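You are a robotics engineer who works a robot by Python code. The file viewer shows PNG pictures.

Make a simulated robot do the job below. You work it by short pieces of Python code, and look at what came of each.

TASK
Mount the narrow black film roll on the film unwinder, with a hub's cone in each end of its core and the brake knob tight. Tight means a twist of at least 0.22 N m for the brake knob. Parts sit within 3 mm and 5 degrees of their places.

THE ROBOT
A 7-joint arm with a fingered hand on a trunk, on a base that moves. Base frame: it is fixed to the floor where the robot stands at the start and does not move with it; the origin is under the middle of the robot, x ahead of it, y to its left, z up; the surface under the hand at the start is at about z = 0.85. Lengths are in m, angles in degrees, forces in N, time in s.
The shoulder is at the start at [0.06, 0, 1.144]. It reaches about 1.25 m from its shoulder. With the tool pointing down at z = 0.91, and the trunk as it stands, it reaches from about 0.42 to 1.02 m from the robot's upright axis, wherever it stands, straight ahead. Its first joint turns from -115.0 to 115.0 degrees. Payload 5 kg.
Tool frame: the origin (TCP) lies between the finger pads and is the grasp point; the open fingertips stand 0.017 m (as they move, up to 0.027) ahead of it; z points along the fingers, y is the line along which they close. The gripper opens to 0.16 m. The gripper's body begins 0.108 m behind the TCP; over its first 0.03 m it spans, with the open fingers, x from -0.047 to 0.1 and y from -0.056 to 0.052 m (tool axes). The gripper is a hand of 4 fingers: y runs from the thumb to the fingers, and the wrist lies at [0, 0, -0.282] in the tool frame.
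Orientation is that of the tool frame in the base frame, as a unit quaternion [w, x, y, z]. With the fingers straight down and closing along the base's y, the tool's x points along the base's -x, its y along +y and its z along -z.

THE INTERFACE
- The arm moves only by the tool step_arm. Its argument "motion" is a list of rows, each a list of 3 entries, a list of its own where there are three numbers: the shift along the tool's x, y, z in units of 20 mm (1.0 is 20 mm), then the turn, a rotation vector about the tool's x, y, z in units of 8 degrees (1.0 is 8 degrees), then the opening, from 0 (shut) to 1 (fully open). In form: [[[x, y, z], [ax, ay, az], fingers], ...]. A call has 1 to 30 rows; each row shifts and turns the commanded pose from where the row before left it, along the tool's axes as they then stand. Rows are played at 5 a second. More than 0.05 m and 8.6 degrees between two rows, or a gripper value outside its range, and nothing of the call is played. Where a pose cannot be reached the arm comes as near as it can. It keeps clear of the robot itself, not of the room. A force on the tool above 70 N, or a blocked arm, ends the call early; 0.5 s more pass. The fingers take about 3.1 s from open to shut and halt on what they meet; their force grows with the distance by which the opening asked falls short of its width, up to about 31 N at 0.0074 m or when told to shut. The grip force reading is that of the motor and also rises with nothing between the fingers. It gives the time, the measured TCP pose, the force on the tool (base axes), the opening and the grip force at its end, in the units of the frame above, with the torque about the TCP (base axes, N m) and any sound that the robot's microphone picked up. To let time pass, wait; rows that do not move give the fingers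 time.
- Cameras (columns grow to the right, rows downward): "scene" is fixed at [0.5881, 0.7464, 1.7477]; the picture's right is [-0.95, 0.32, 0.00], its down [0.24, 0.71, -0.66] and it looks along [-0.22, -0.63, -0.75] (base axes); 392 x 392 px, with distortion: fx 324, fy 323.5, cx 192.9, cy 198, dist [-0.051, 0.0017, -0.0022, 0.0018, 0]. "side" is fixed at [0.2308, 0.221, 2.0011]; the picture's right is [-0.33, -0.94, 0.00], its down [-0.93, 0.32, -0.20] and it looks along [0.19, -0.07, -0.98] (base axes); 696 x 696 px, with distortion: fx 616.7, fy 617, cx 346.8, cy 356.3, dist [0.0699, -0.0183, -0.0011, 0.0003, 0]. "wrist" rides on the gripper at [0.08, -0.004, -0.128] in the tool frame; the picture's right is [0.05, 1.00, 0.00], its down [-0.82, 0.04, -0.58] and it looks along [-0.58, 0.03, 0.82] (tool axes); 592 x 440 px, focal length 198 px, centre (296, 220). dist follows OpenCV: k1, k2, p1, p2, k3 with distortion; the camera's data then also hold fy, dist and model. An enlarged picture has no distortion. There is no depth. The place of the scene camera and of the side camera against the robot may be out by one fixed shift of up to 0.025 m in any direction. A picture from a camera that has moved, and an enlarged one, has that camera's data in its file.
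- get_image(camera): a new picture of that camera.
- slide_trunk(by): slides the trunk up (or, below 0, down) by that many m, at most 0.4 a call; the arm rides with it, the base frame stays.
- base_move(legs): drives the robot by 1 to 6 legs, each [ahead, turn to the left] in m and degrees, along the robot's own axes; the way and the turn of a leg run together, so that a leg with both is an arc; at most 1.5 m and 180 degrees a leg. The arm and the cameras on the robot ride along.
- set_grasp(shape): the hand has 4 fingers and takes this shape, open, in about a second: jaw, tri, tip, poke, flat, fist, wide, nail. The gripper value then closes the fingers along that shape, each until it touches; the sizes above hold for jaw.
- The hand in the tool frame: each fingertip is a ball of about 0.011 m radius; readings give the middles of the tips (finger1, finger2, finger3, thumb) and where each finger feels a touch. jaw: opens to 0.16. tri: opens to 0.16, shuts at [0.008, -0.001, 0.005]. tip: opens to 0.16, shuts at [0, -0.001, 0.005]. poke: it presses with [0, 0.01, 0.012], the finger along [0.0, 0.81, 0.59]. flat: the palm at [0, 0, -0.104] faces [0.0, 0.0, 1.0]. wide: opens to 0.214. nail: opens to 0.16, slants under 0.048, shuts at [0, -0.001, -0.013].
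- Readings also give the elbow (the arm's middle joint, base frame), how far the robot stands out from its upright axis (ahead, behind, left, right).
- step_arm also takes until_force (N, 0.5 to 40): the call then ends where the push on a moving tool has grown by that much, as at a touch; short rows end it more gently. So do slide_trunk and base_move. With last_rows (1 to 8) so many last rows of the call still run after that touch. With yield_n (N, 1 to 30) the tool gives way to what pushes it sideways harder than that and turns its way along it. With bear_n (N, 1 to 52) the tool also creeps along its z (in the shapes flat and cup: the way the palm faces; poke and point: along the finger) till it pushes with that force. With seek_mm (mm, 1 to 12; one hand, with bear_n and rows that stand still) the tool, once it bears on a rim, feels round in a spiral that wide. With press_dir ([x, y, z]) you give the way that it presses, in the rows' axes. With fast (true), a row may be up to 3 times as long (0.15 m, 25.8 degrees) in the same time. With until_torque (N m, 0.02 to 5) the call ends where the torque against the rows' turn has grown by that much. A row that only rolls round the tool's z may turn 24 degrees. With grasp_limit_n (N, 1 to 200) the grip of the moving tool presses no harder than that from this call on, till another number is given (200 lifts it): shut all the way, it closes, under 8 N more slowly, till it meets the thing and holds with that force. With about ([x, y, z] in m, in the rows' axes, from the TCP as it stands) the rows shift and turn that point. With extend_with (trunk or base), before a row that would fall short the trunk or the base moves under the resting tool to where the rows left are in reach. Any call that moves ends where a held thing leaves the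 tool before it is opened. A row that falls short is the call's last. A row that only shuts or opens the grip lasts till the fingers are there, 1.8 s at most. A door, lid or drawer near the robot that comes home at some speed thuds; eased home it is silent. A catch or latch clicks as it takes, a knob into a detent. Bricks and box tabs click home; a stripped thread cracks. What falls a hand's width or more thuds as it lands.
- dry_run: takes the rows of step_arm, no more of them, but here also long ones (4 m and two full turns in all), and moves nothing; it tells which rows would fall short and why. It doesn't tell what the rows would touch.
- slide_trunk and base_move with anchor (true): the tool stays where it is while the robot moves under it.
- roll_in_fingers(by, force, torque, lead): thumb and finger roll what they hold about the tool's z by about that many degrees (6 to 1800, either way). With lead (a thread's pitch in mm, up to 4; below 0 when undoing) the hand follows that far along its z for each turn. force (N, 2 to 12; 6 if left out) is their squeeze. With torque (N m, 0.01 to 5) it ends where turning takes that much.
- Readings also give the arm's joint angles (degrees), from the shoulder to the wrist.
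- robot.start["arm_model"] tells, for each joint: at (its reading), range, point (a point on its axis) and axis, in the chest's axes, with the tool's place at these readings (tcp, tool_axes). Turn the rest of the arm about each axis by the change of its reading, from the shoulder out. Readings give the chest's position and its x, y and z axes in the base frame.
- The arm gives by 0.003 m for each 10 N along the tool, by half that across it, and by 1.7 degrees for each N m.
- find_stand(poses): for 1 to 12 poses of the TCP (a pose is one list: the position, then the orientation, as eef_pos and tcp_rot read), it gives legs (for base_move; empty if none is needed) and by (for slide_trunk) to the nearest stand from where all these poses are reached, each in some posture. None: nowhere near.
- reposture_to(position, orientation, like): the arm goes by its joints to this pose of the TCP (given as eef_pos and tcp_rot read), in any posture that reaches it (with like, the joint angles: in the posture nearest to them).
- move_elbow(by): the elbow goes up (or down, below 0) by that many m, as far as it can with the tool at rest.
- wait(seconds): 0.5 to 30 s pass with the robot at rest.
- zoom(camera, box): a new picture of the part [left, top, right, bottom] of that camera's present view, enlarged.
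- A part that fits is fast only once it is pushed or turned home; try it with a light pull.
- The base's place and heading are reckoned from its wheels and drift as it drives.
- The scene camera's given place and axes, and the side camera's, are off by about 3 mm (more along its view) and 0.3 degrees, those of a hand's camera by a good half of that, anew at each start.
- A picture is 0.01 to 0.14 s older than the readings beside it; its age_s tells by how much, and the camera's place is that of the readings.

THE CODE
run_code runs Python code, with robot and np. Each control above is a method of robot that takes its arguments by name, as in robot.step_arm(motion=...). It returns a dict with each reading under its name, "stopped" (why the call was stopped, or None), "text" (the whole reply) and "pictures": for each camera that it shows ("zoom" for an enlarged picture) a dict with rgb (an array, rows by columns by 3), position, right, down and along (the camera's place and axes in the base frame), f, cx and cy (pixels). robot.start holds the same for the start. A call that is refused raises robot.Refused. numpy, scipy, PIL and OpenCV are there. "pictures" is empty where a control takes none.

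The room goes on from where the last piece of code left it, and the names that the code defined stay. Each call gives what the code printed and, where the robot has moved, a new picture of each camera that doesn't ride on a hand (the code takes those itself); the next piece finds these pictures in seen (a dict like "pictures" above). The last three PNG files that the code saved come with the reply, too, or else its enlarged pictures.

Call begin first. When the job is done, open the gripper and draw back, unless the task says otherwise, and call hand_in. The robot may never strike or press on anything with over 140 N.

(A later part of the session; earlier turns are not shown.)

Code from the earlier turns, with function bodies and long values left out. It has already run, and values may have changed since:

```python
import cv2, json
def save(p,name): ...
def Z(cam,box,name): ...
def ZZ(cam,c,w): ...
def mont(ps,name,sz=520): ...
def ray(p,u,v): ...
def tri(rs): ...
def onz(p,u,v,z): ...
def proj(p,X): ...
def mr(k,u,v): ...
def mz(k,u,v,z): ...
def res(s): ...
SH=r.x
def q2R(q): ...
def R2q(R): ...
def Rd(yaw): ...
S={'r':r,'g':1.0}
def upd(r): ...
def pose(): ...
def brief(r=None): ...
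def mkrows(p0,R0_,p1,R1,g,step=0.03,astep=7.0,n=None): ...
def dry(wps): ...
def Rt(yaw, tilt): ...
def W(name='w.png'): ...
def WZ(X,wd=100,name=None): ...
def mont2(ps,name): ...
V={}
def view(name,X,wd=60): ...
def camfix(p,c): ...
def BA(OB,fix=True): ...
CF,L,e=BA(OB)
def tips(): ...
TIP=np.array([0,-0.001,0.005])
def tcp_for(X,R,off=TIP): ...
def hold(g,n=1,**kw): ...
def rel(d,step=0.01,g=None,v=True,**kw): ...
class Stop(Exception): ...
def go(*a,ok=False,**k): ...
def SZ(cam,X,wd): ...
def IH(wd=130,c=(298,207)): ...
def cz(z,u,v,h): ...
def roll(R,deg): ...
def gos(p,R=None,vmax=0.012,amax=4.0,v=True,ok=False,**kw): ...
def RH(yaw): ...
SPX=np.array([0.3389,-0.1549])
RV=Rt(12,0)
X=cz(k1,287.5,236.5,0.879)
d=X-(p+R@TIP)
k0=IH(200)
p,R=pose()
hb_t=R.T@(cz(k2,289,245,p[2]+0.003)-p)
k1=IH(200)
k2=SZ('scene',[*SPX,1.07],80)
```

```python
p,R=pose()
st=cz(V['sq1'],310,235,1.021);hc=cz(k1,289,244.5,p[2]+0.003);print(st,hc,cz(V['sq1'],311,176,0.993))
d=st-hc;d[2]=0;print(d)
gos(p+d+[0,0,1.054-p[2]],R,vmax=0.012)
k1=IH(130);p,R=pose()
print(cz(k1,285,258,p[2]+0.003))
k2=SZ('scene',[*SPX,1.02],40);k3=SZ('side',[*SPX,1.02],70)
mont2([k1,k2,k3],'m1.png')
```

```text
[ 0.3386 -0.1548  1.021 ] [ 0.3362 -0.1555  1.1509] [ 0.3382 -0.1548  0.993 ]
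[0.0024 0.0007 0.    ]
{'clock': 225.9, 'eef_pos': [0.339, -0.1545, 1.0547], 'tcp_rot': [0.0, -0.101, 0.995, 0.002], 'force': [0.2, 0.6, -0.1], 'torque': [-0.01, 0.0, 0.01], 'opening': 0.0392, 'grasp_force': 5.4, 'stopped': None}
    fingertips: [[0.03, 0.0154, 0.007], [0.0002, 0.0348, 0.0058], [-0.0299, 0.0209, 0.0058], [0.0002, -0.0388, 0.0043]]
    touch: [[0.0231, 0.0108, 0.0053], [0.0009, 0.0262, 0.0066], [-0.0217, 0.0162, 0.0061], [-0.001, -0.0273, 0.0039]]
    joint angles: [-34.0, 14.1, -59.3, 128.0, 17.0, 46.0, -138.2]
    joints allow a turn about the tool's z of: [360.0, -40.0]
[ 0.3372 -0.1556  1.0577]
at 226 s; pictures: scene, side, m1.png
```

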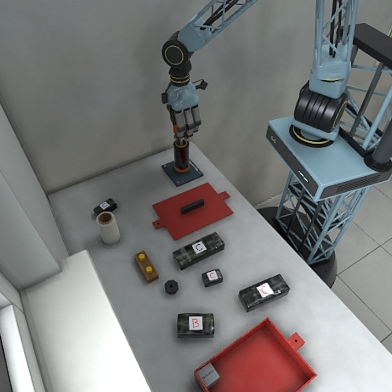

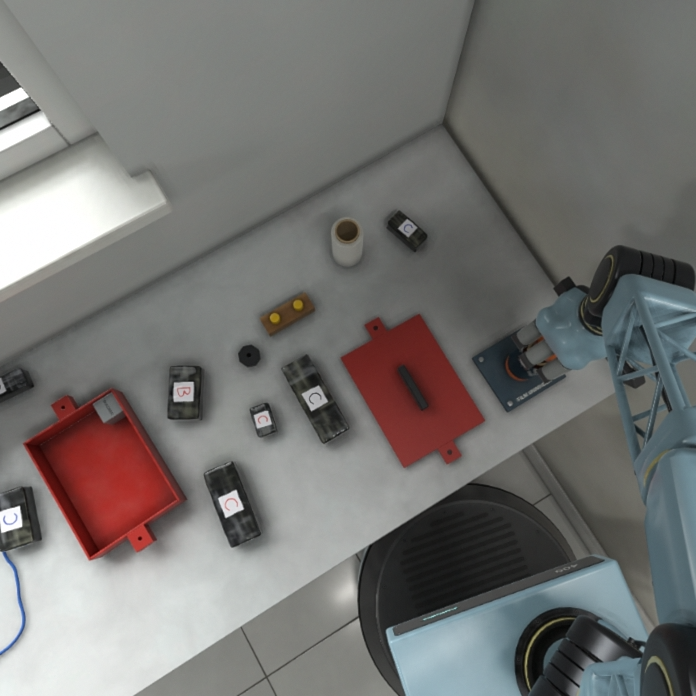

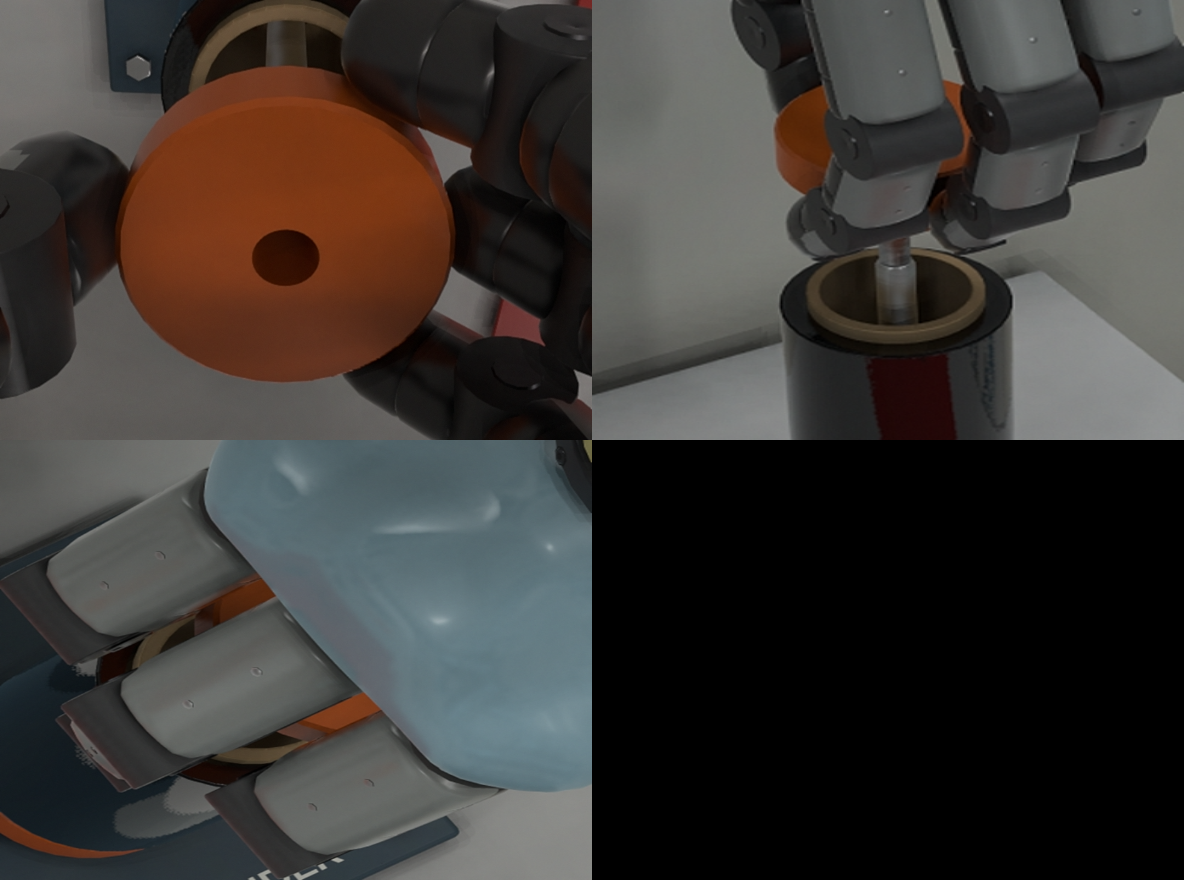

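```python
print(S['r']['elbow'])
rel([0.0,0.0007,-0.002],v=False)
r=rel([0,0,-0.056],step=0.002,until_force=2.5)
r=upd(robot.wait(seconds=0.6));brief()
k1=IH(130);k2=SZ('scene',[*SPX,1.0],40)
mont2([k1,k2],'m1.png')
```

```text
[0.0418, 0.0518, 1.627]
{'clock': 232.6, 'eef_pos': [0.3384, -0.1522, 1.0035], 'tcp_rot': [0.001, -0.102, 0.995, 0.002], 'force': [1.3, 0.5, 1.4], 'torque': [0.03, -0.05, 0.01], 'opening': 0.0394, 'grasp_force': 8.0, 'stopped': "stopped in row 28: the force on the tool changed by as much as was asked; the commanded pose now lies on the row's line, as far along as the tool got"}
    fingertips: [[0.0295, 0.0161, 0.0058], [-0.0004, 0.0336, 0.0066], [-0.0301, 0.0194, 0.0057], [0.0002, -0.0388, 0.0043]]
    touch: [[0.0234, 0.011, 0.0064], [0.0009, 0.0248, 0.0057], [-0.0231, 0.0156, 0.0073], [-0.0007, -0.029, 0.0044]]
    joint angles: [-28.7, 19.6, -54.6, 130.4, 25.1, 40.7, -145.6]
    joints allow a turn about the tool's z of: [360.0, -40.0]
    stopped in row 28: the force on the tool changed by as much as was asked; the commanded pose now lies on the row's line, as far along as the tool got
{'clock': 233.2, 'eef_pos': [0.3384, -0.1522, 1.0035], 'tcp_rot': [0.001, -0.102, 0.995, 0.001], 'force': [0.6, -0.9, 0.6], 'torque': [-0.03, -0.01, 0.0], 'opening': 0.0397, 'grasp_force': 5.8, 'stopped': None}
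    mean force: [1.21, -0.34, 0.67]
    fingertips: [[0.0295, 0.0161, 0.0058], [-0.0004, 0.0336, 0.0066], [-0.0301, 0.0194, 0.0057], [0.0002, -0.0388, 0.0043]]
    touch: [[0.0235, 0.0111, 0.0066], [0.0012, 0.0256, 0.0061], [-0.0216, 0.0171, 0.0058], [-0.001, -0.0284, 0.0044]]
    joint angles: [-28.7, 19.6, -54.7, 130.4, 25.1, 40.7, -145.5]
at 233 s; pictures: scene, side, m1.png
```

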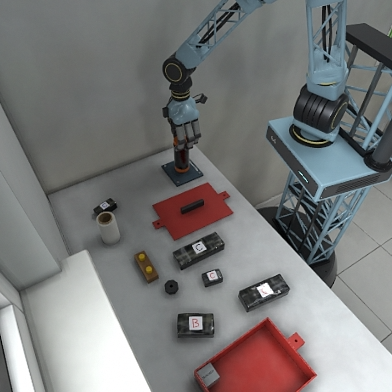

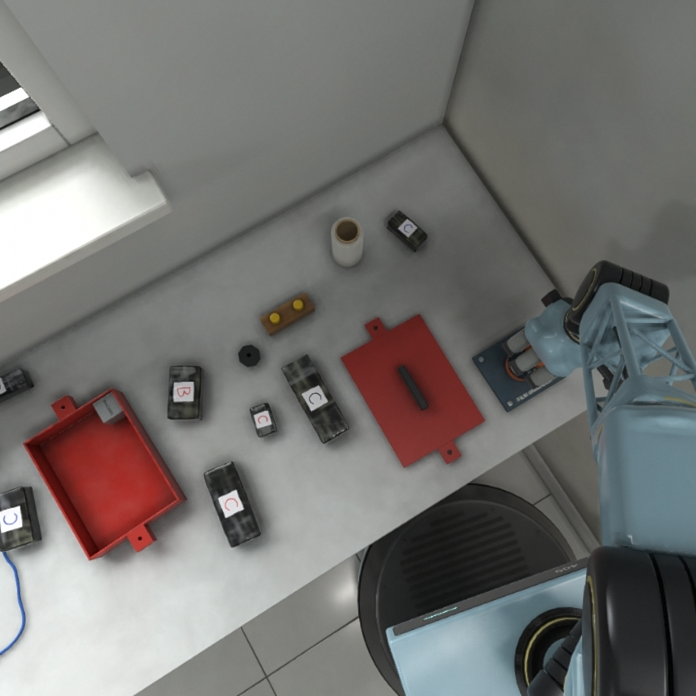

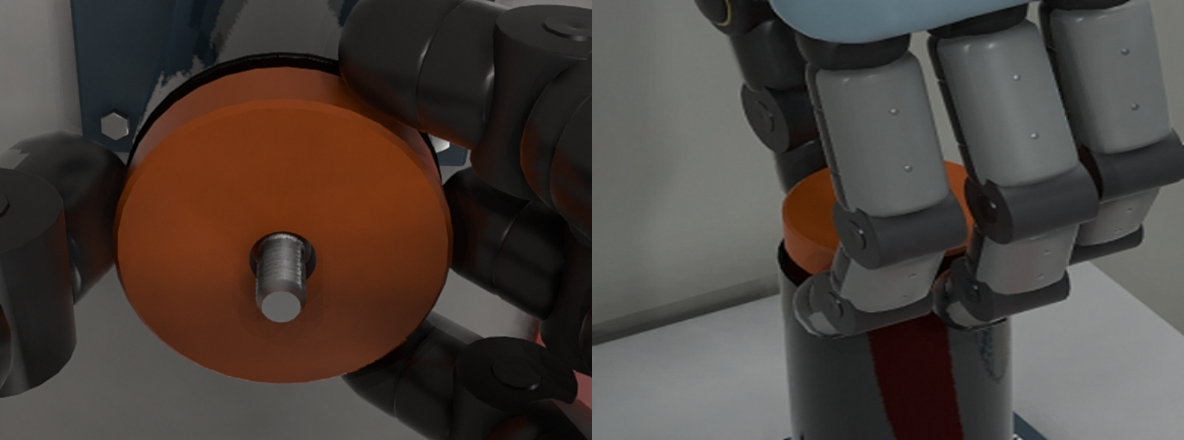

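```python
V['seatB']=k1
hold(0.5,3)
k1=IH(130);V['seatB2']=k1
rel([0,0,0.06],step=0.012)
k3=IH(130,(298,180));k2=SZ('scene',[*SPX,0.96],60)
gos([0.45,0.1,1.08],RV,vmax=0.025,v=False)
k4=WZ([*SPX,0.96],150)
mont2([k1,k3,k2,k4],'m1.png')
```

```text
{'clock': 235.3, 'eef_pos': [0.3383, -0.1521, 1.0033], 'tcp_rot': [0.0, -0.102, 0.995, 0.001], 'force': [0.6, 0.0, -0.4], 'torque': [-0.03, -0.01, 0.0], 'opening': 0.0803, 'grasp_force': 0.1, 'stopped': None}
    mean force: [0.21, -0.08, 0.17]
    fingertips: [[0.0295, 0.0498, 0.0058], [-0.0008, 0.0514, 0.0061], [-0.03, 0.0501, 0.0063], [0.0004, -0.054, 0.0039]]
    joint angles: [-28.7, 19.6, -54.6, 130.4, 25.1, 40.7, -145.5]
    joints allow a turn about the tool's z of: [360.0, -40.0]
{'clock': 236.9, 'eef_pos': [0.3387, -0.1534, 1.0634], 'tcp_rot': [0.001, -0.102, 0.995, 0.001], 'force': [0.1, -0.3, 0.3], 'torque': [-0.03, -0.02, -0.01], 'opening': 0.08, 'grasp_force': 0.0, 'stopped': None}
    fingertips: [[0.0295, 0.0498, 0.0058], [-0.0008, 0.0514, 0.0061], [-0.03, 0.0501, 0.0063], [-0.0008, -0.0529, 0.005]]
    joint angles: [-34.9, 12.6, -59.7, 127.6, 15.1, 46.9, -136.3]
    joints allow a turn about the tool's z of: [360.0, -40.0]
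at 241 s; pictures: scene, side, m1.png
```

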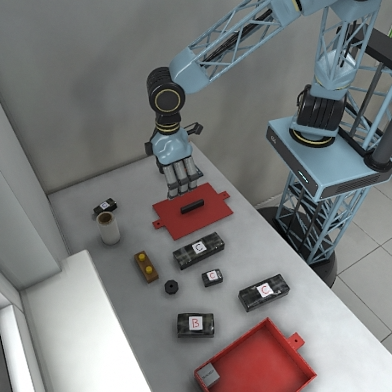

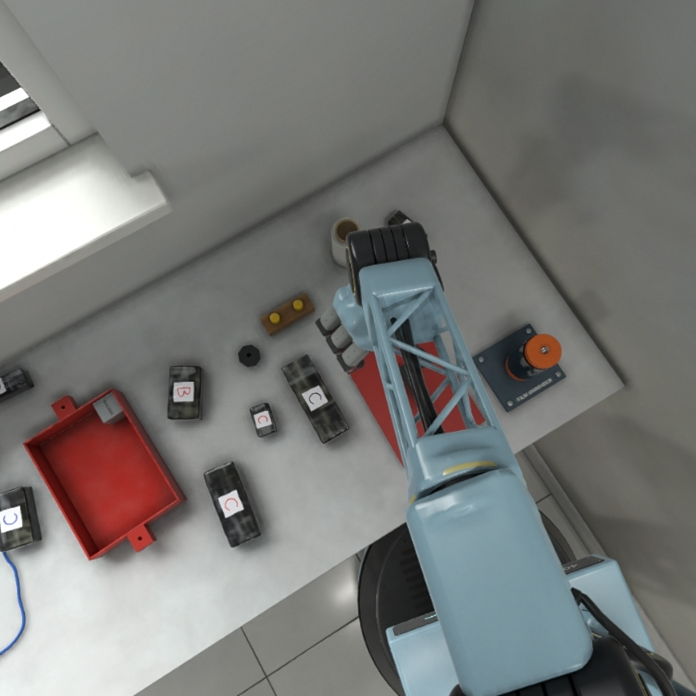

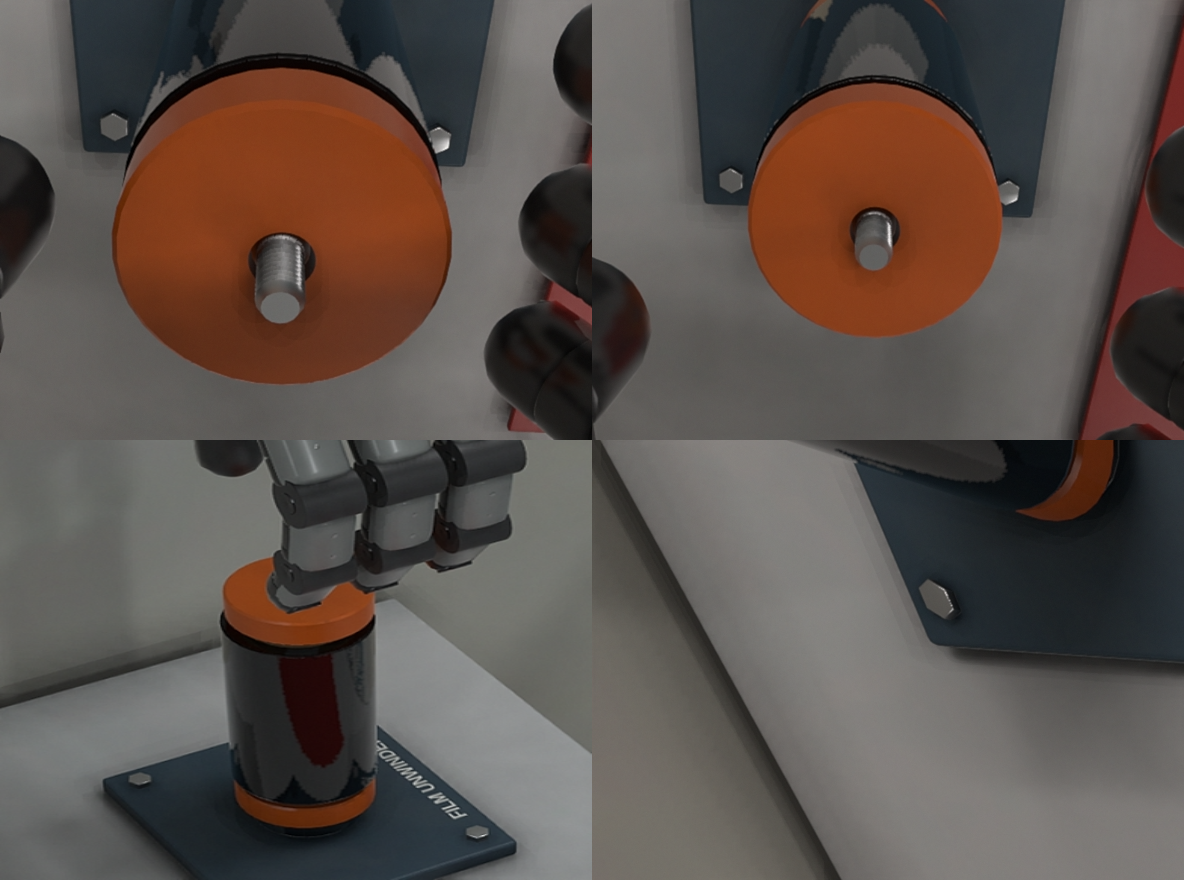

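```python
KN2=L['kn']
go([0.42,0.29,0.95],Rt(12,15),g=0.7,step=0.025)
view('kk1',KN2-[0,0,0.008],60)
go([KN2[0],KN2[1],0.92],RV,step=0.02)
view('kk2',KN2,100)
k2=SZ('scene',[*SPX,0.96],60)
mont2([V['kk1'],V['kk2'],k2],'m1.png')
```

```text
{'clock': 243.0, 'eef_pos': [0.4221, 0.2902, 0.9492], 'tcp_rot': [0.129, -0.105, 0.986, 0.01], 'force': [0.2, 0.4, 0.0], 'torque': [-0.01, -0.02, -0.03], 'opening': 0.1089, 'grasp_force': 0.0, 'stopped': None}
    fingertips: [[0.0306, 0.0653, 0.0061], [0.0001, 0.0655, 0.0069], [-0.0298, 0.0666, 0.0062], [0.0001, -0.0681, 0.0037]]
    joint angles: [-64.8, 29.4, -39.7, 123.5, 36.3, 22.7, -103.4]
    joints allow a turn about the tool's z of: [300.0, -160.0]
{'clock': 244.7, 'eef_pos': [0.5235, 0.3155, 0.9232], 'tcp_rot': [0.002, -0.104, 0.995, 0.004], 'force': [-0.5, -0.6, -0.4], 'torque': [0.01, 0.03, 0.0], 'opening': 0.1089, 'grasp_force': 0.1, 'stopped': None}
    fingertips: [[0.0306, 0.0653, 0.0061], [0.0001, 0.0655, 0.0069], [-0.0298, 0.0666, 0.0062], [0.0001, -0.0681, 0.0037]]
    joint angles: [-52.6, 44.7, -36.8, 97.7, 34.6, 48.9, -101.6]
    joints allow a turn about the tool's z of: [290.0, -140.0]
at 245 s; pictures: scene, side, m1.png
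```

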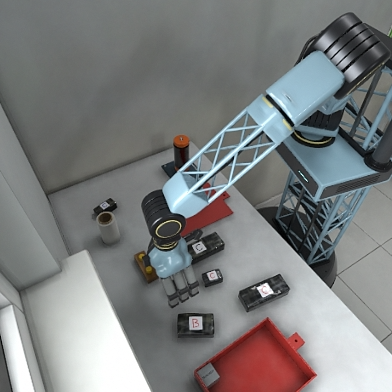

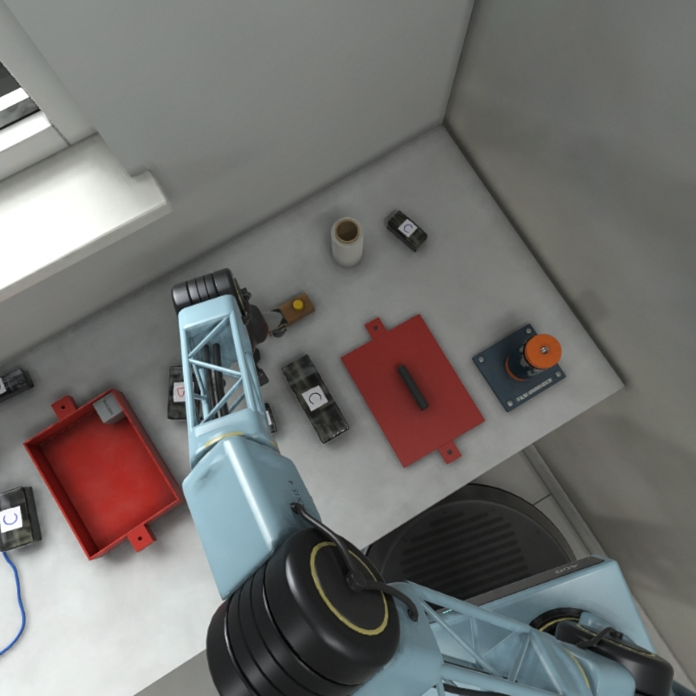

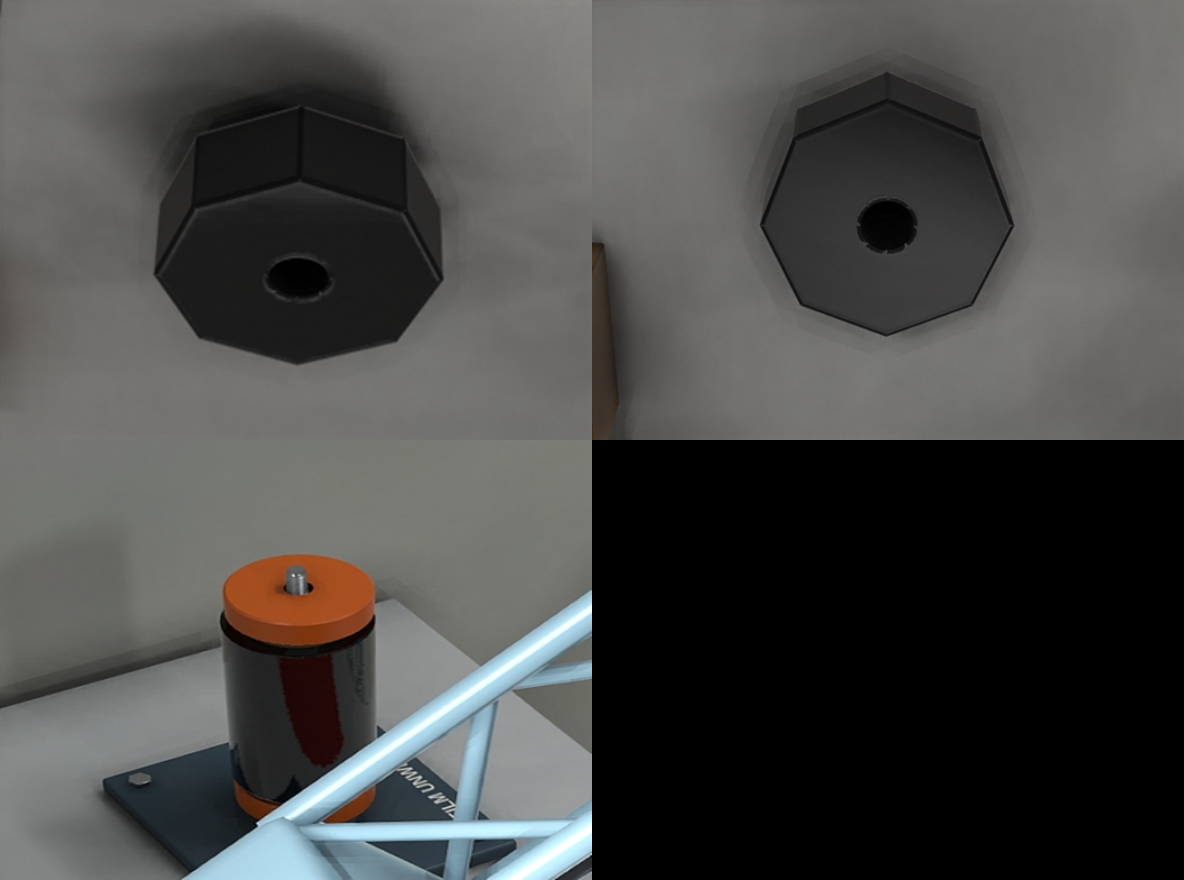

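```python
A=camfix(V['kk1'],CF);B=camfix(V['kk2'],CF)
print('hole',tri([ray(A,298,277),ray(B,295,225),ray(camfix(V['k1'],CF),313,225)]))
cs=[((299,179),(296,102)),((155,274),(169,225)),((443,279),(422,226)),((298,364),(294,336))]
C=[tri([ray(A,*a),ray(B,*b)]) for a,b in cs]
for c in C:print(c)
print('bottom corner',tri([ray(A,301,107),ray(B,296,72)]))
d=C[2][0]-C[1][0];print(np.linalg.norm(d),np.degrees(np.arctan2(-d[0],d[1])))
```

```text
hole (array([0.5239, 0.315 , 0.8671]), [0.00077795291471062, 0.0011497496951771125, 0.0009425788814377039])
(array([0.5021, 0.3089, 0.8696]), [0.00021246413073416643, 0.00021246413073422617])
(array([0.527 , 0.294 , 0.8699]), [0.00015844048630391425, 0.0001584404863038591])
(array([0.5166, 0.3342, 0.8698]), [0.0002667621151647173, 0.0002667621151648535])
(array([0.5418, 0.3193, 0.8699]), [0.00026525363943139267, 0.0002652536394314625])
bottom corner (array([0.5018, 0.3088, 0.856 ]), [0.0001780874822982248, 0.00017808748229817807])
0.04153897258335678 14.507724235018884
at 245 s; pictures: none, as the robot has not moved
```

```python
KN2=np.array([0.522,0.3141,0.8698])
RK=Rt(-53,0)
go([KN2[0],KN2[1],0.95],RK,astep=7,v=False)
upd(robot.set_grasp(shape='tip'));hold(0.36,1);hold(0.36,2)
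gos(tcp_for([KN2[0],KN2[1],0.885],RK),RK,vmax=0.012,v=False)
k0=IH(130)
p,R=pose()
go([p[0],p[1],0.864],RK,step=0.0015,until_force=2)
k1=IH(130)
mont2([k0,k1],'m1.png')
```

```text
{'clock': 250.8, 'eef_pos': [0.521, 0.3143, 0.9481], 'tcp_rot': [0.001, 0.445, 0.895, -0.001], 'force': [-0.8, 0.2, -0.3], 'torque': [0.0, 0.0, 0.02], 'opening': 0.0552, 'grasp_force': 0.1, 'stopped': None}
    mean force: [0.03, -0.03, 0.05]
    fingertips: [[0.0302, 0.1216, -0.0135], [-0.0001, 0.0344, 0.0059], [-0.0302, 0.1238, -0.0138], [-0.0005, -0.0423, 0.004]]
    joint angles: [-62.1, 49.0, -52.2, 97.3, 45.1, 57.2, -43.9]
    joints allow a turn about the tool's z of: [230.0, -210.0]
{'clock': 251.3, 'eef_pos': [0.521, 0.3143, 0.9481], 'tcp_rot': [0.001, 0.445, 0.895, -0.001], 'force': [-0.1, -0.1, -0.2], 'torque': [0.01, 0.0, 0.0], 'opening': 0.0567, 'grasp_force': 0.0, 'stopped': None}
    mean force: [-0.11, -0.29, -0.42]
    fingertips: [[0.03, 0.1242, -0.015], [0.0004, 0.0389, 0.0053], [-0.0302, 0.1238, -0.0138], [0.0003, -0.0413, 0.0041]]
    joint angles: [-62.1, 49.0, -52.2, 97.3, 45.1, 57.2, -43.9]
    joints allow a turn about the tool's z of: [230.0, -210.0]
{'clock': 257.1, 'eef_pos': [0.5235, 0.3147, 0.868], 'tcp_rot': [0.0, 0.448, 0.894, 0.001], 'force': [-0.2, 0.3, 1.7], 'torque': [-0.01, -0.01, 0.0], 'opening': 0.0572, 'grasp_force': 0.1, 'stopped': "stopped in row 16: the force on the tool changed by as much as was asked; the commanded pose now lies on the row's line, as far along as the tool got"}
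    fingertips: [[0.03, 0.1242, -0.015], [0.0004, 0.0389, 0.0053], [-0.0298, 0.1249, -0.0149], [0.0003, -0.0413, 0.0041]]
    touch: [-, [-0.0019, 0.0391, 0.0184], -, [-0.0009, -0.0478, 0.019]]
    joint angles: [-59.5, 54.4, -48.0, 97.9, 50.5, 51.7, -47.1]
    joints allow a turn about the tool's z of: [230.0, -210.0]
    stopped in row 16: the force on the tool changed by as much as was asked; the commanded pose now lies on the row's line, as far along as the tool got
at 257 s; pictures: scene, side, m1.png
```

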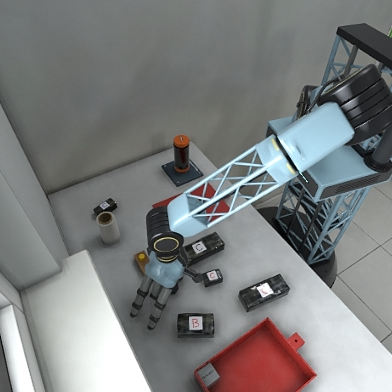

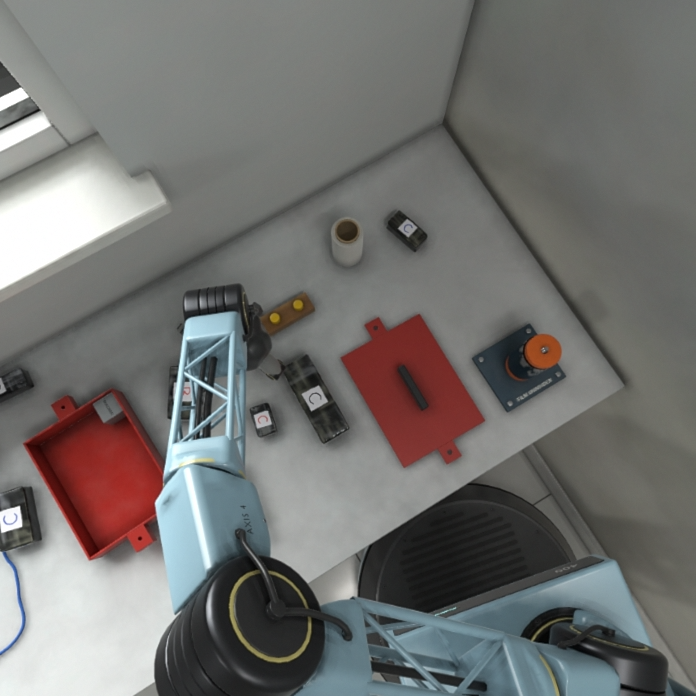

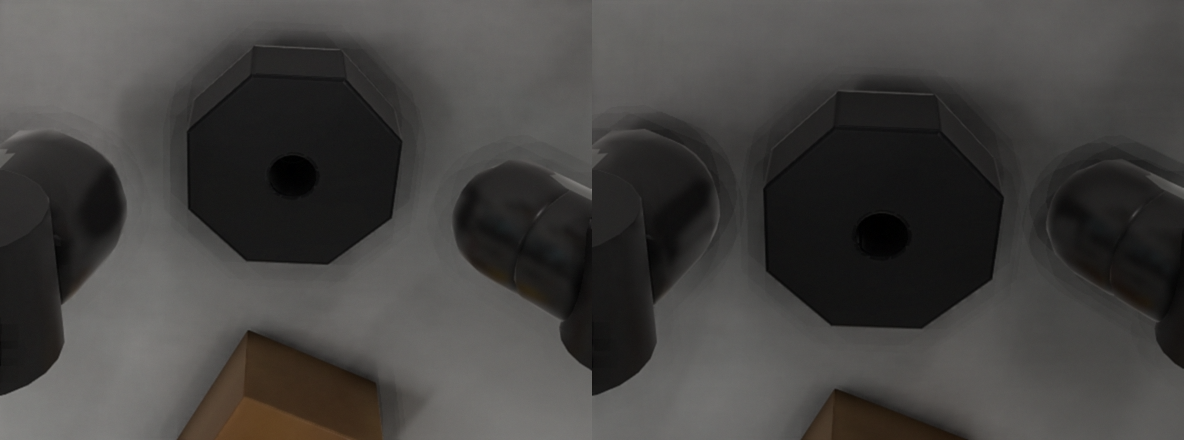

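```python
p,R=pose()
X=cz(k1,290.5,236,p[2]+0.002);t=R.T@(X-p);print(t)
rel(R@[t[0],0,-0.0015],v=False)
hold(0.0,4,grasp_limit_n=5)
k0=IH(130)
hold(0.0,3,grasp_limit_n=8)
k1=IH(130);zk=pose()[0][2]
rel([0,0,0.006],step=0.002,v=False)
upd(robot.wait(seconds=2));brief()
k2=IH(130)
mont2([k0,k1,k2],'m1.png')
```

```text
[ 0.0032 -0.0004 -0.002 ]
{'clock': 259.9, 'eef_pos': [0.5212, 0.3166, 0.8705], 'tcp_rot': [0.0, 0.448, 0.894, 0.0], 'force': [-1.2, -0.5, -0.1], 'torque': [0.0, 0.03, 0.02], 'opening': 0.0334, 'grasp_force': 5.0, 'stopped': None}
    mean force: [0.01, 0.19, 0.16]
    fingertips: [[0.0299, 0.1041, -0.0002], [0.0005, 0.0286, 0.0065], [-0.0296, 0.1034, -0.0007], [-0.0009, -0.0291, 0.0038]]
    touch: [-, [-0.0007, 0.0199, 0.0058], -, [0.0001, -0.0191, 0.0047]]
    joint angles: [-59.8, 54.2, -48.1, 98.0, 50.4, 51.8, -46.7]
    joints allow a turn about the tool's z of: [230.0, -210.0]
{'clock': 260.6, 'eef_pos': [0.5212, 0.3165, 0.8705], 'tcp_rot': [0.0, 0.448, 0.894, 0.001], 'force': [-1.3, -0.8, 0.3], 'torque': [0.04, 0.0, 0.03], 'opening': 0.0342, 'grasp_force': 8.3, 'stopped': None}
    mean force: [0.09, -0.12, 0.13]
    fingertips: [[0.0302, 0.0962, 0.0042], [0.0005, 0.0286, 0.0065], [-0.0296, 0.0963, 0.0041], [-0.0009, -0.0291, 0.0038]]
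    touch: [-, [0.0001, 0.0201, 0.0058], -, [-0.0003, -0.0191, 0.0047]]
    joint angles: [-59.8, 54.2, -48.1, 98.0, 50.4, 51.8, -46.7]
    joints allow a turn about the tool's z of: [230.0, -210.0]
{'clock': 263.7, 'eef_pos': [0.5209, 0.3164, 0.8762], 'tcp_rot': [0.0, 0.448, 0.894, 0.001], 'force': [0.1, 0.5, -0.3], 'torque': [0.04, 0.0, 0.05], 'opening': 0.0339, 'grasp_force': 8.1, 'stopped': None}
    mean force: [-0.04, -0.01, -0.23]
    fingertips: [[0.03, 0.0954, 0.0039], [0.0005, 0.0286, 0.0065], [-0.0294, 0.0955, 0.004], [-0.0009, -0.0291, 0.0038]]
    touch: [-, [-0.0001, 0.02, 0.0064], -, [0.0, -0.019, 0.004]]
    joint angles: [-59.9, 53.8, -48.3, 98.0, 49.9, 52.1, -46.5]
at 264 s; pictures: scene, side, m1.png
```

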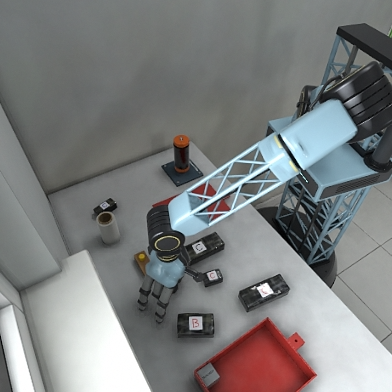

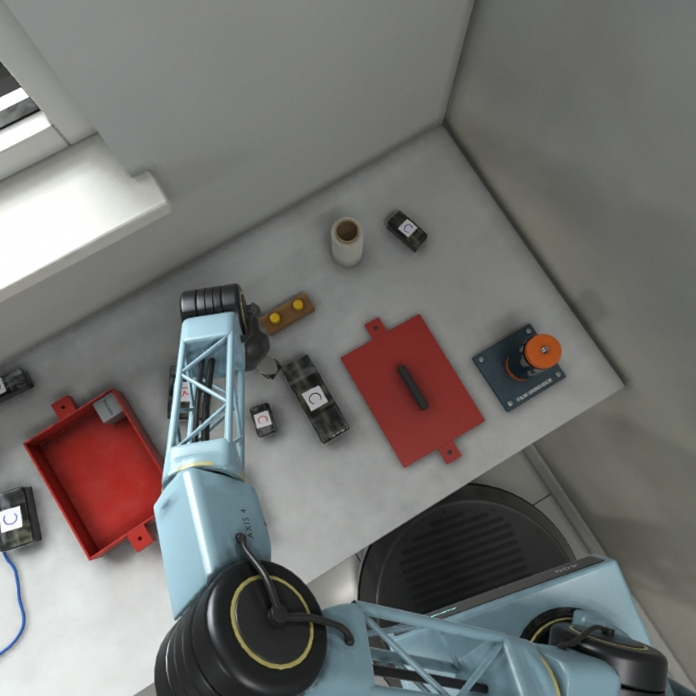

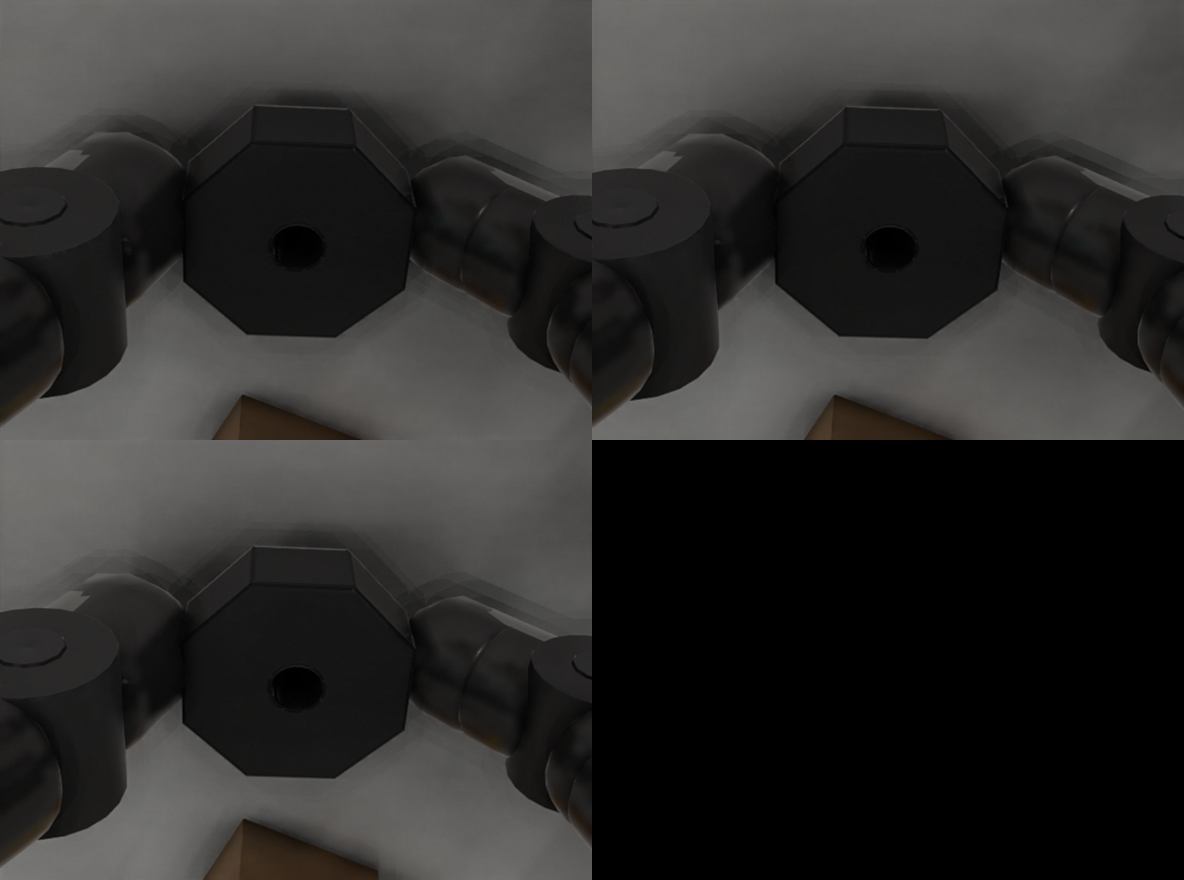

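```python
p,R=pose()
kn_t=R.T@(cz(k2,297.5,248.5,p[2]-0.0005)-p);print(kn_t)
print('spindle from seat view',cz(V['seatB2'],282,259,1.0063),cz(V['seatB2'],280.5,307.5,1.0205))
gos([p[0],p[1],0.95],R,vmax=0.012,v=False)
gos([0.42,0.08,1.09],Rt(-15,0),vmax=0.016,v=False)
gos([SPX[0]-0.001,SPX[1],1.10],RV,vmax=0.016)
k1=IH(130,(298,190));k2=SZ('scene',[*SPX,1.05],60)
mont2([k1,k2],'m1.png')
```

```text
[0.0002 0.0001 0.0005]
spindle from seat view [ 0.3389 -0.1559  1.0063] [ 0.3383 -0.1562  1.0205]
{'clock': 275.1, 'eef_pos': [0.338, -0.1555, 1.0988], 'tcp_rot': [-0.001, -0.103, 0.995, 0.0], 'force': [0.3, -0.3, -0.2], 'torque': [-0.02, 0.01, -0.02], 'opening': 0.0339, 'grasp_force': 8.4, 'stopped': None}
    fingertips: [[0.03, 0.0954, 0.0039], [0.0005, 0.0286, 0.0065], [-0.0294, 0.0955, 0.004], [-0.0009, -0.0291, 0.0038]]
    touch: [-, [0.0005, 0.019, 0.0062], -, [0.0002, -0.0189, 0.004]]
    joint angles: [-38.9, 9.0, -62.8, 125.1, 10.1, 51.4, -132.0]
    joints allow a turn about the tool's z of: [360.0, -40.0]
at 275 s; pictures: scene, side, m1.png
```

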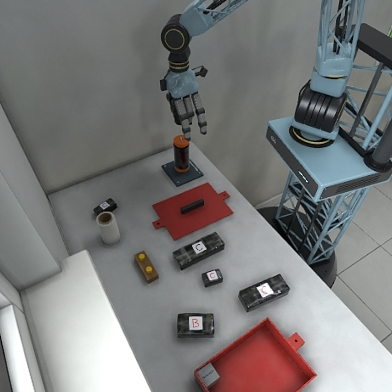

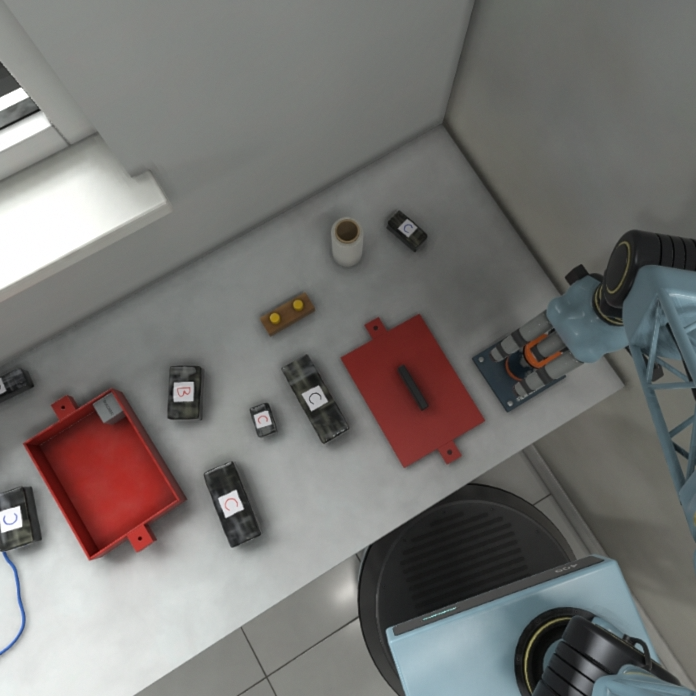

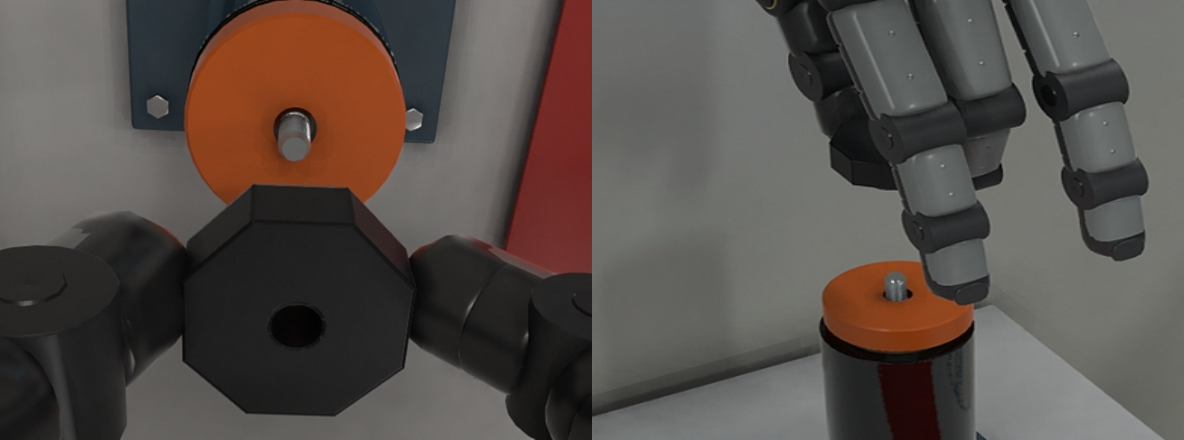

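```python
p,R=pose()
st=cz(k1,295,148.5,1.0205);sh=cz(k1,296,128,1.0063);kc=cz(k1,297,326,p[2]-0.0005);print(st,sh,kc)
d=st-kc;d[2]=0;print(d)
gos(p+d+[0,0,1.046-p[2]],R,vmax=0.008)
k1=IH(100);k2=SZ('scene',[*SPX,1.02],40)
def overlay(z,circles,name=None,fix=True):
    im=z['rgb'].copy();c=camfix(z,CF) if fix else z
    for X,r,col in circles:
        a=np.linspace(0,2*np.pi,48,endpoint=False)
        pts=proj(c,np.array(X)+r*np.stack([np.cos(a),np.sin(a),0*a],1))
        for u,v in pts: cv2.circle(im,(int(round(u)),int(round(v))),1,col,-1)
    return im
p,R=pose();kc=p+R@kn_t
mont2([overlay(k1,[([kc[0],kc[1],1.0063-0.001],0.0278,(0,255,0)),([kc[0],kc[1],1.0063-0.0115],0.0278,(0,255,255)),(kc,0.0045,(255,0,0))]),k2],'m1.png')
```

```text
[ 0.3392 -0.1553  1.0205] [ 0.3394 -0.1549  1.0063] [ 0.3392 -0.1554  1.0983]
[0.     0.0001 0.    ]
{'clock': 277.4, 'eef_pos': [0.3394, -0.1548, 1.0467], 'tcp_rot': [-0.002, -0.106, 0.994, 0.0], 'force': [-0.1, -0.7, 0.2], 'torque': [-0.02, 0.02, 0.03], 'opening': 0.0339, 'grasp_force': 8.7, 'stopped': None}
    fingertips: [[0.03, 0.0954, 0.0039], [0.0005, 0.0286, 0.0065], [-0.0294, 0.0955, 0.004], [-0.0009, -0.0291, 0.0038]]
    touch: [-, [-0.0004, 0.0194, 0.0056], -, [0.0001, -0.0195, 0.0034]]
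    joint angles: [-33.9, 15.4, -59.7, 128.3, 18.8, 45.5, -140.5]
    joints allow a turn about the tool's z of: [360.0, -40.0]
at 277 s; pictures: scene, side, m1.png
```

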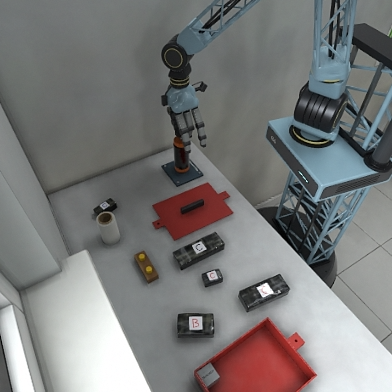

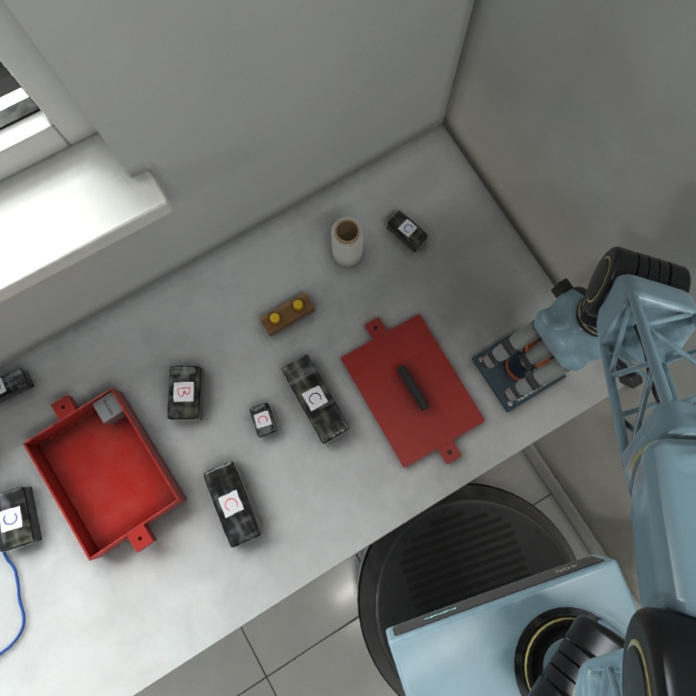

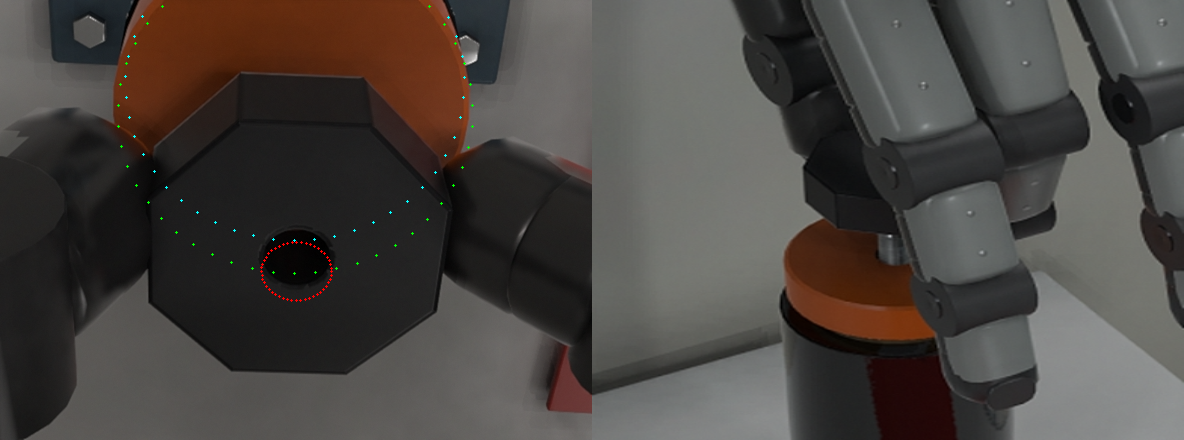

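```python
a1=IH(130,(298,190))
p,R=pose()
gos(p,Rt(-78,0),amax=6)
a2=IH(130,(298,190));k2=SZ('scene',[*SPX,1.02],40)
def fit_hub(z):
    # outline of the orange flange's top edge (left and right extremes) against the knob's hole
    im=z['rgb'].astype(float)
    m=(im[...,0]>1.55*im[...,1])&(im[...,0]>45)
    return m
mont2([a1,a2,k2,(fit_hub(a2)[...,None]*np.array([255,255,255])).astype(np.uint8)],'m1.png')
for z in(a1,a2):
    m=fit_hub(z);ys,xs=np.nonzero(m);print(xs.min(),xs.max(),ys.min(),xs[ys<=ys.min()+2].mean())
```

```text
{'clock': 281.5, 'eef_pos': [0.3386, -0.1551, 1.0476], 'tcp_rot': [0.002, 0.629, 0.778, 0.002], 'force': [0.2, -0.9, -0.2], 'torque': [-0.01, 0.03, -0.01], 'opening': 0.0339, 'grasp_force': 8.3, 'stopped': None}
    fingertips: [[0.03, 0.0954, 0.0039], [0.0005, 0.0286, 0.0065], [-0.0294, 0.0955, 0.004], [-0.0009, -0.0291, 0.0038]]
    touch: [-, [-0.0002, 0.0204, 0.0064], -, [-0.0007, -0.0195, 0.0044]]
    joint angles: [-47.5, 29.9, -81.3, 128.4, 38.2, 53.2, -69.8]
    joints allow a turn about the tool's z of: [270.0, -130.0]
152 591 61 294.6666666666667
149 438 52 294.04
at 282 s; pictures: scene, side, m1.png
```

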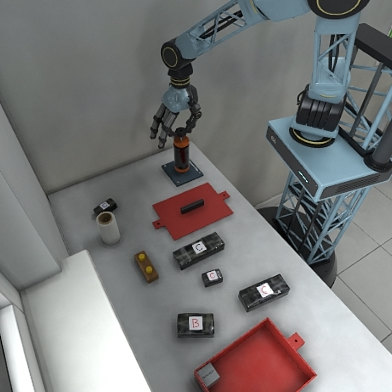

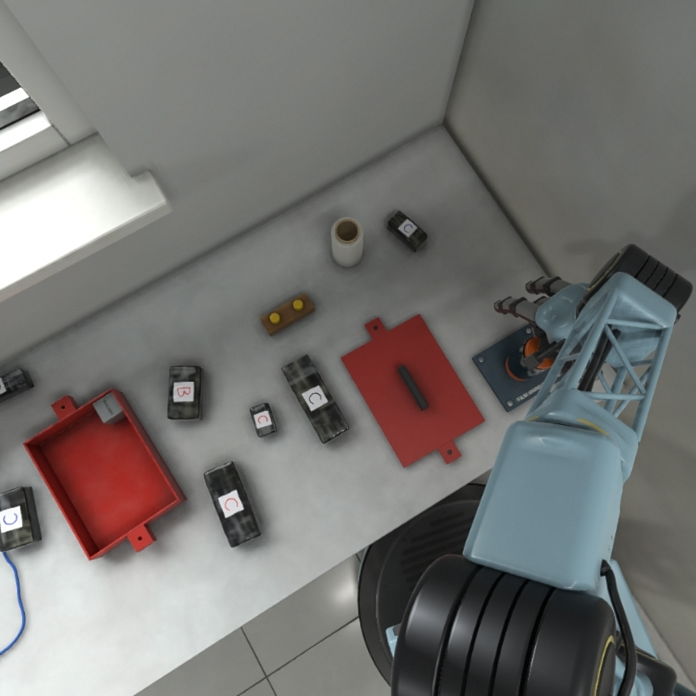

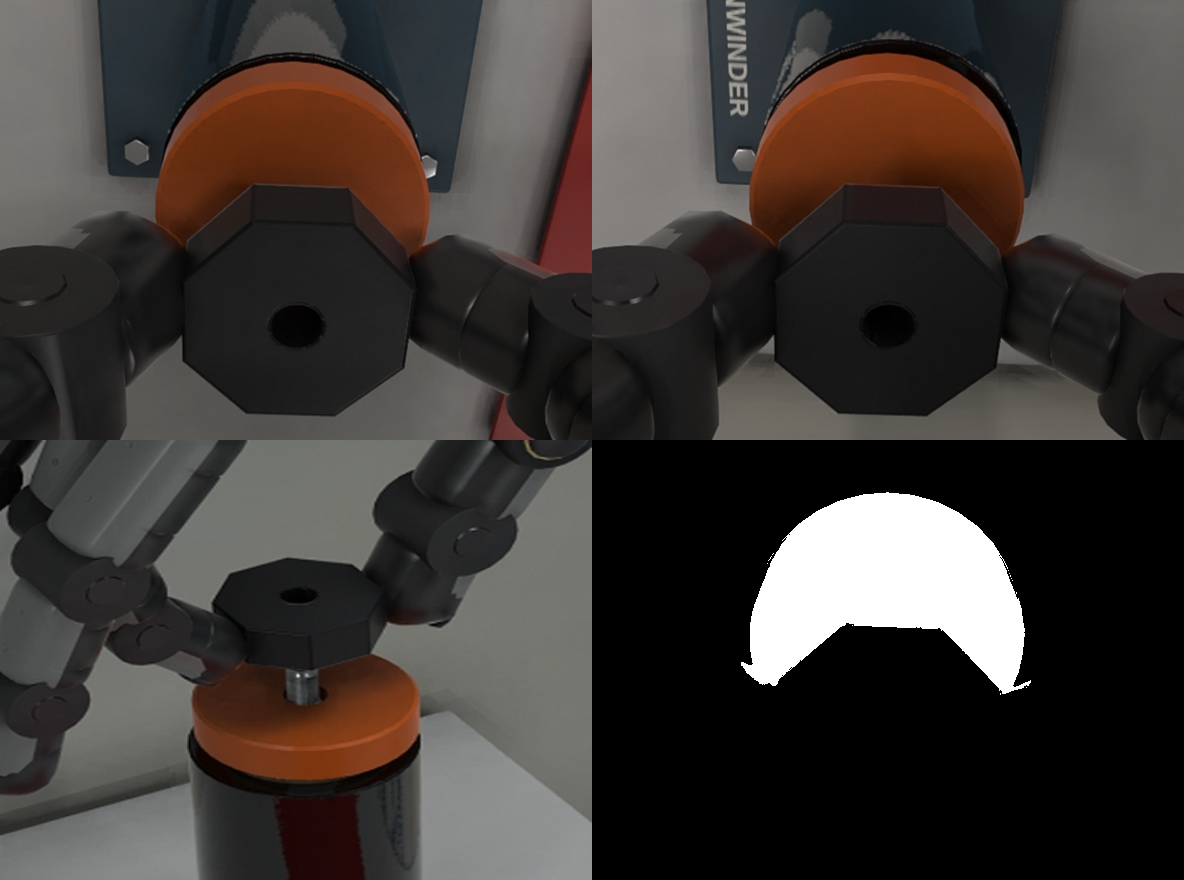

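```python
def sp_(z,u,v,h): return onz(z,u*392/592,v*392/440,h-SH[2])+SH
p,R=pose()
print('scene knob',sp_(k2,298,155.5,p[2]-0.0005),'hub hole',sp_(k2,305,255,1.0063),'hub',sp_(k2,306,258,1.0063),'spindle',sp_(k2,302,255,1.0063))
for z,l,r_,vv,top in((a1,156,430,212,90),(a2,158,433,202,80)):
    zc=z['position'][2]
    kc=cz(z,297,325.5,zc-0.1285)
    h=1.0063-0.001
    c=(cz(z,l,vv-6,h)+cz(z,r_,vv+6,h))/2
    t=cz(z,(l+r_)/2+5,top,1.0063)
    print(zc,'lat',(c-kc)@z['tR'][:,1],'along',(t-kc)@z['tR'][:,0]-0.0268,np.linalg.norm(cz(z,l,vv-6,h)-cz(z,r_,vv+6,h)))
z=V['seatB2'];print('ref',np.linalg.norm(cz(z,286,108,1.0063)-cz(z,282,259,1.0063)))
```

```text
scene knob [ 0.3382 -0.1537  1.0471] hub hole [ 0.3374 -0.1544  1.0063] hub [ 0.3376 -0.1528  1.0063] spindle [ 0.3381 -0.1546  1.0063]
1.1729 lat -0.0005796573837810582 along 0.00021444806886581833 0.05550334691670999
1.1749 lat -0.0001851564459693909 along 0.001606984988695253 0.05608223302310965
ref 0.02700813934997591
at 282 s; pictures: none, as the robot has not moved
```

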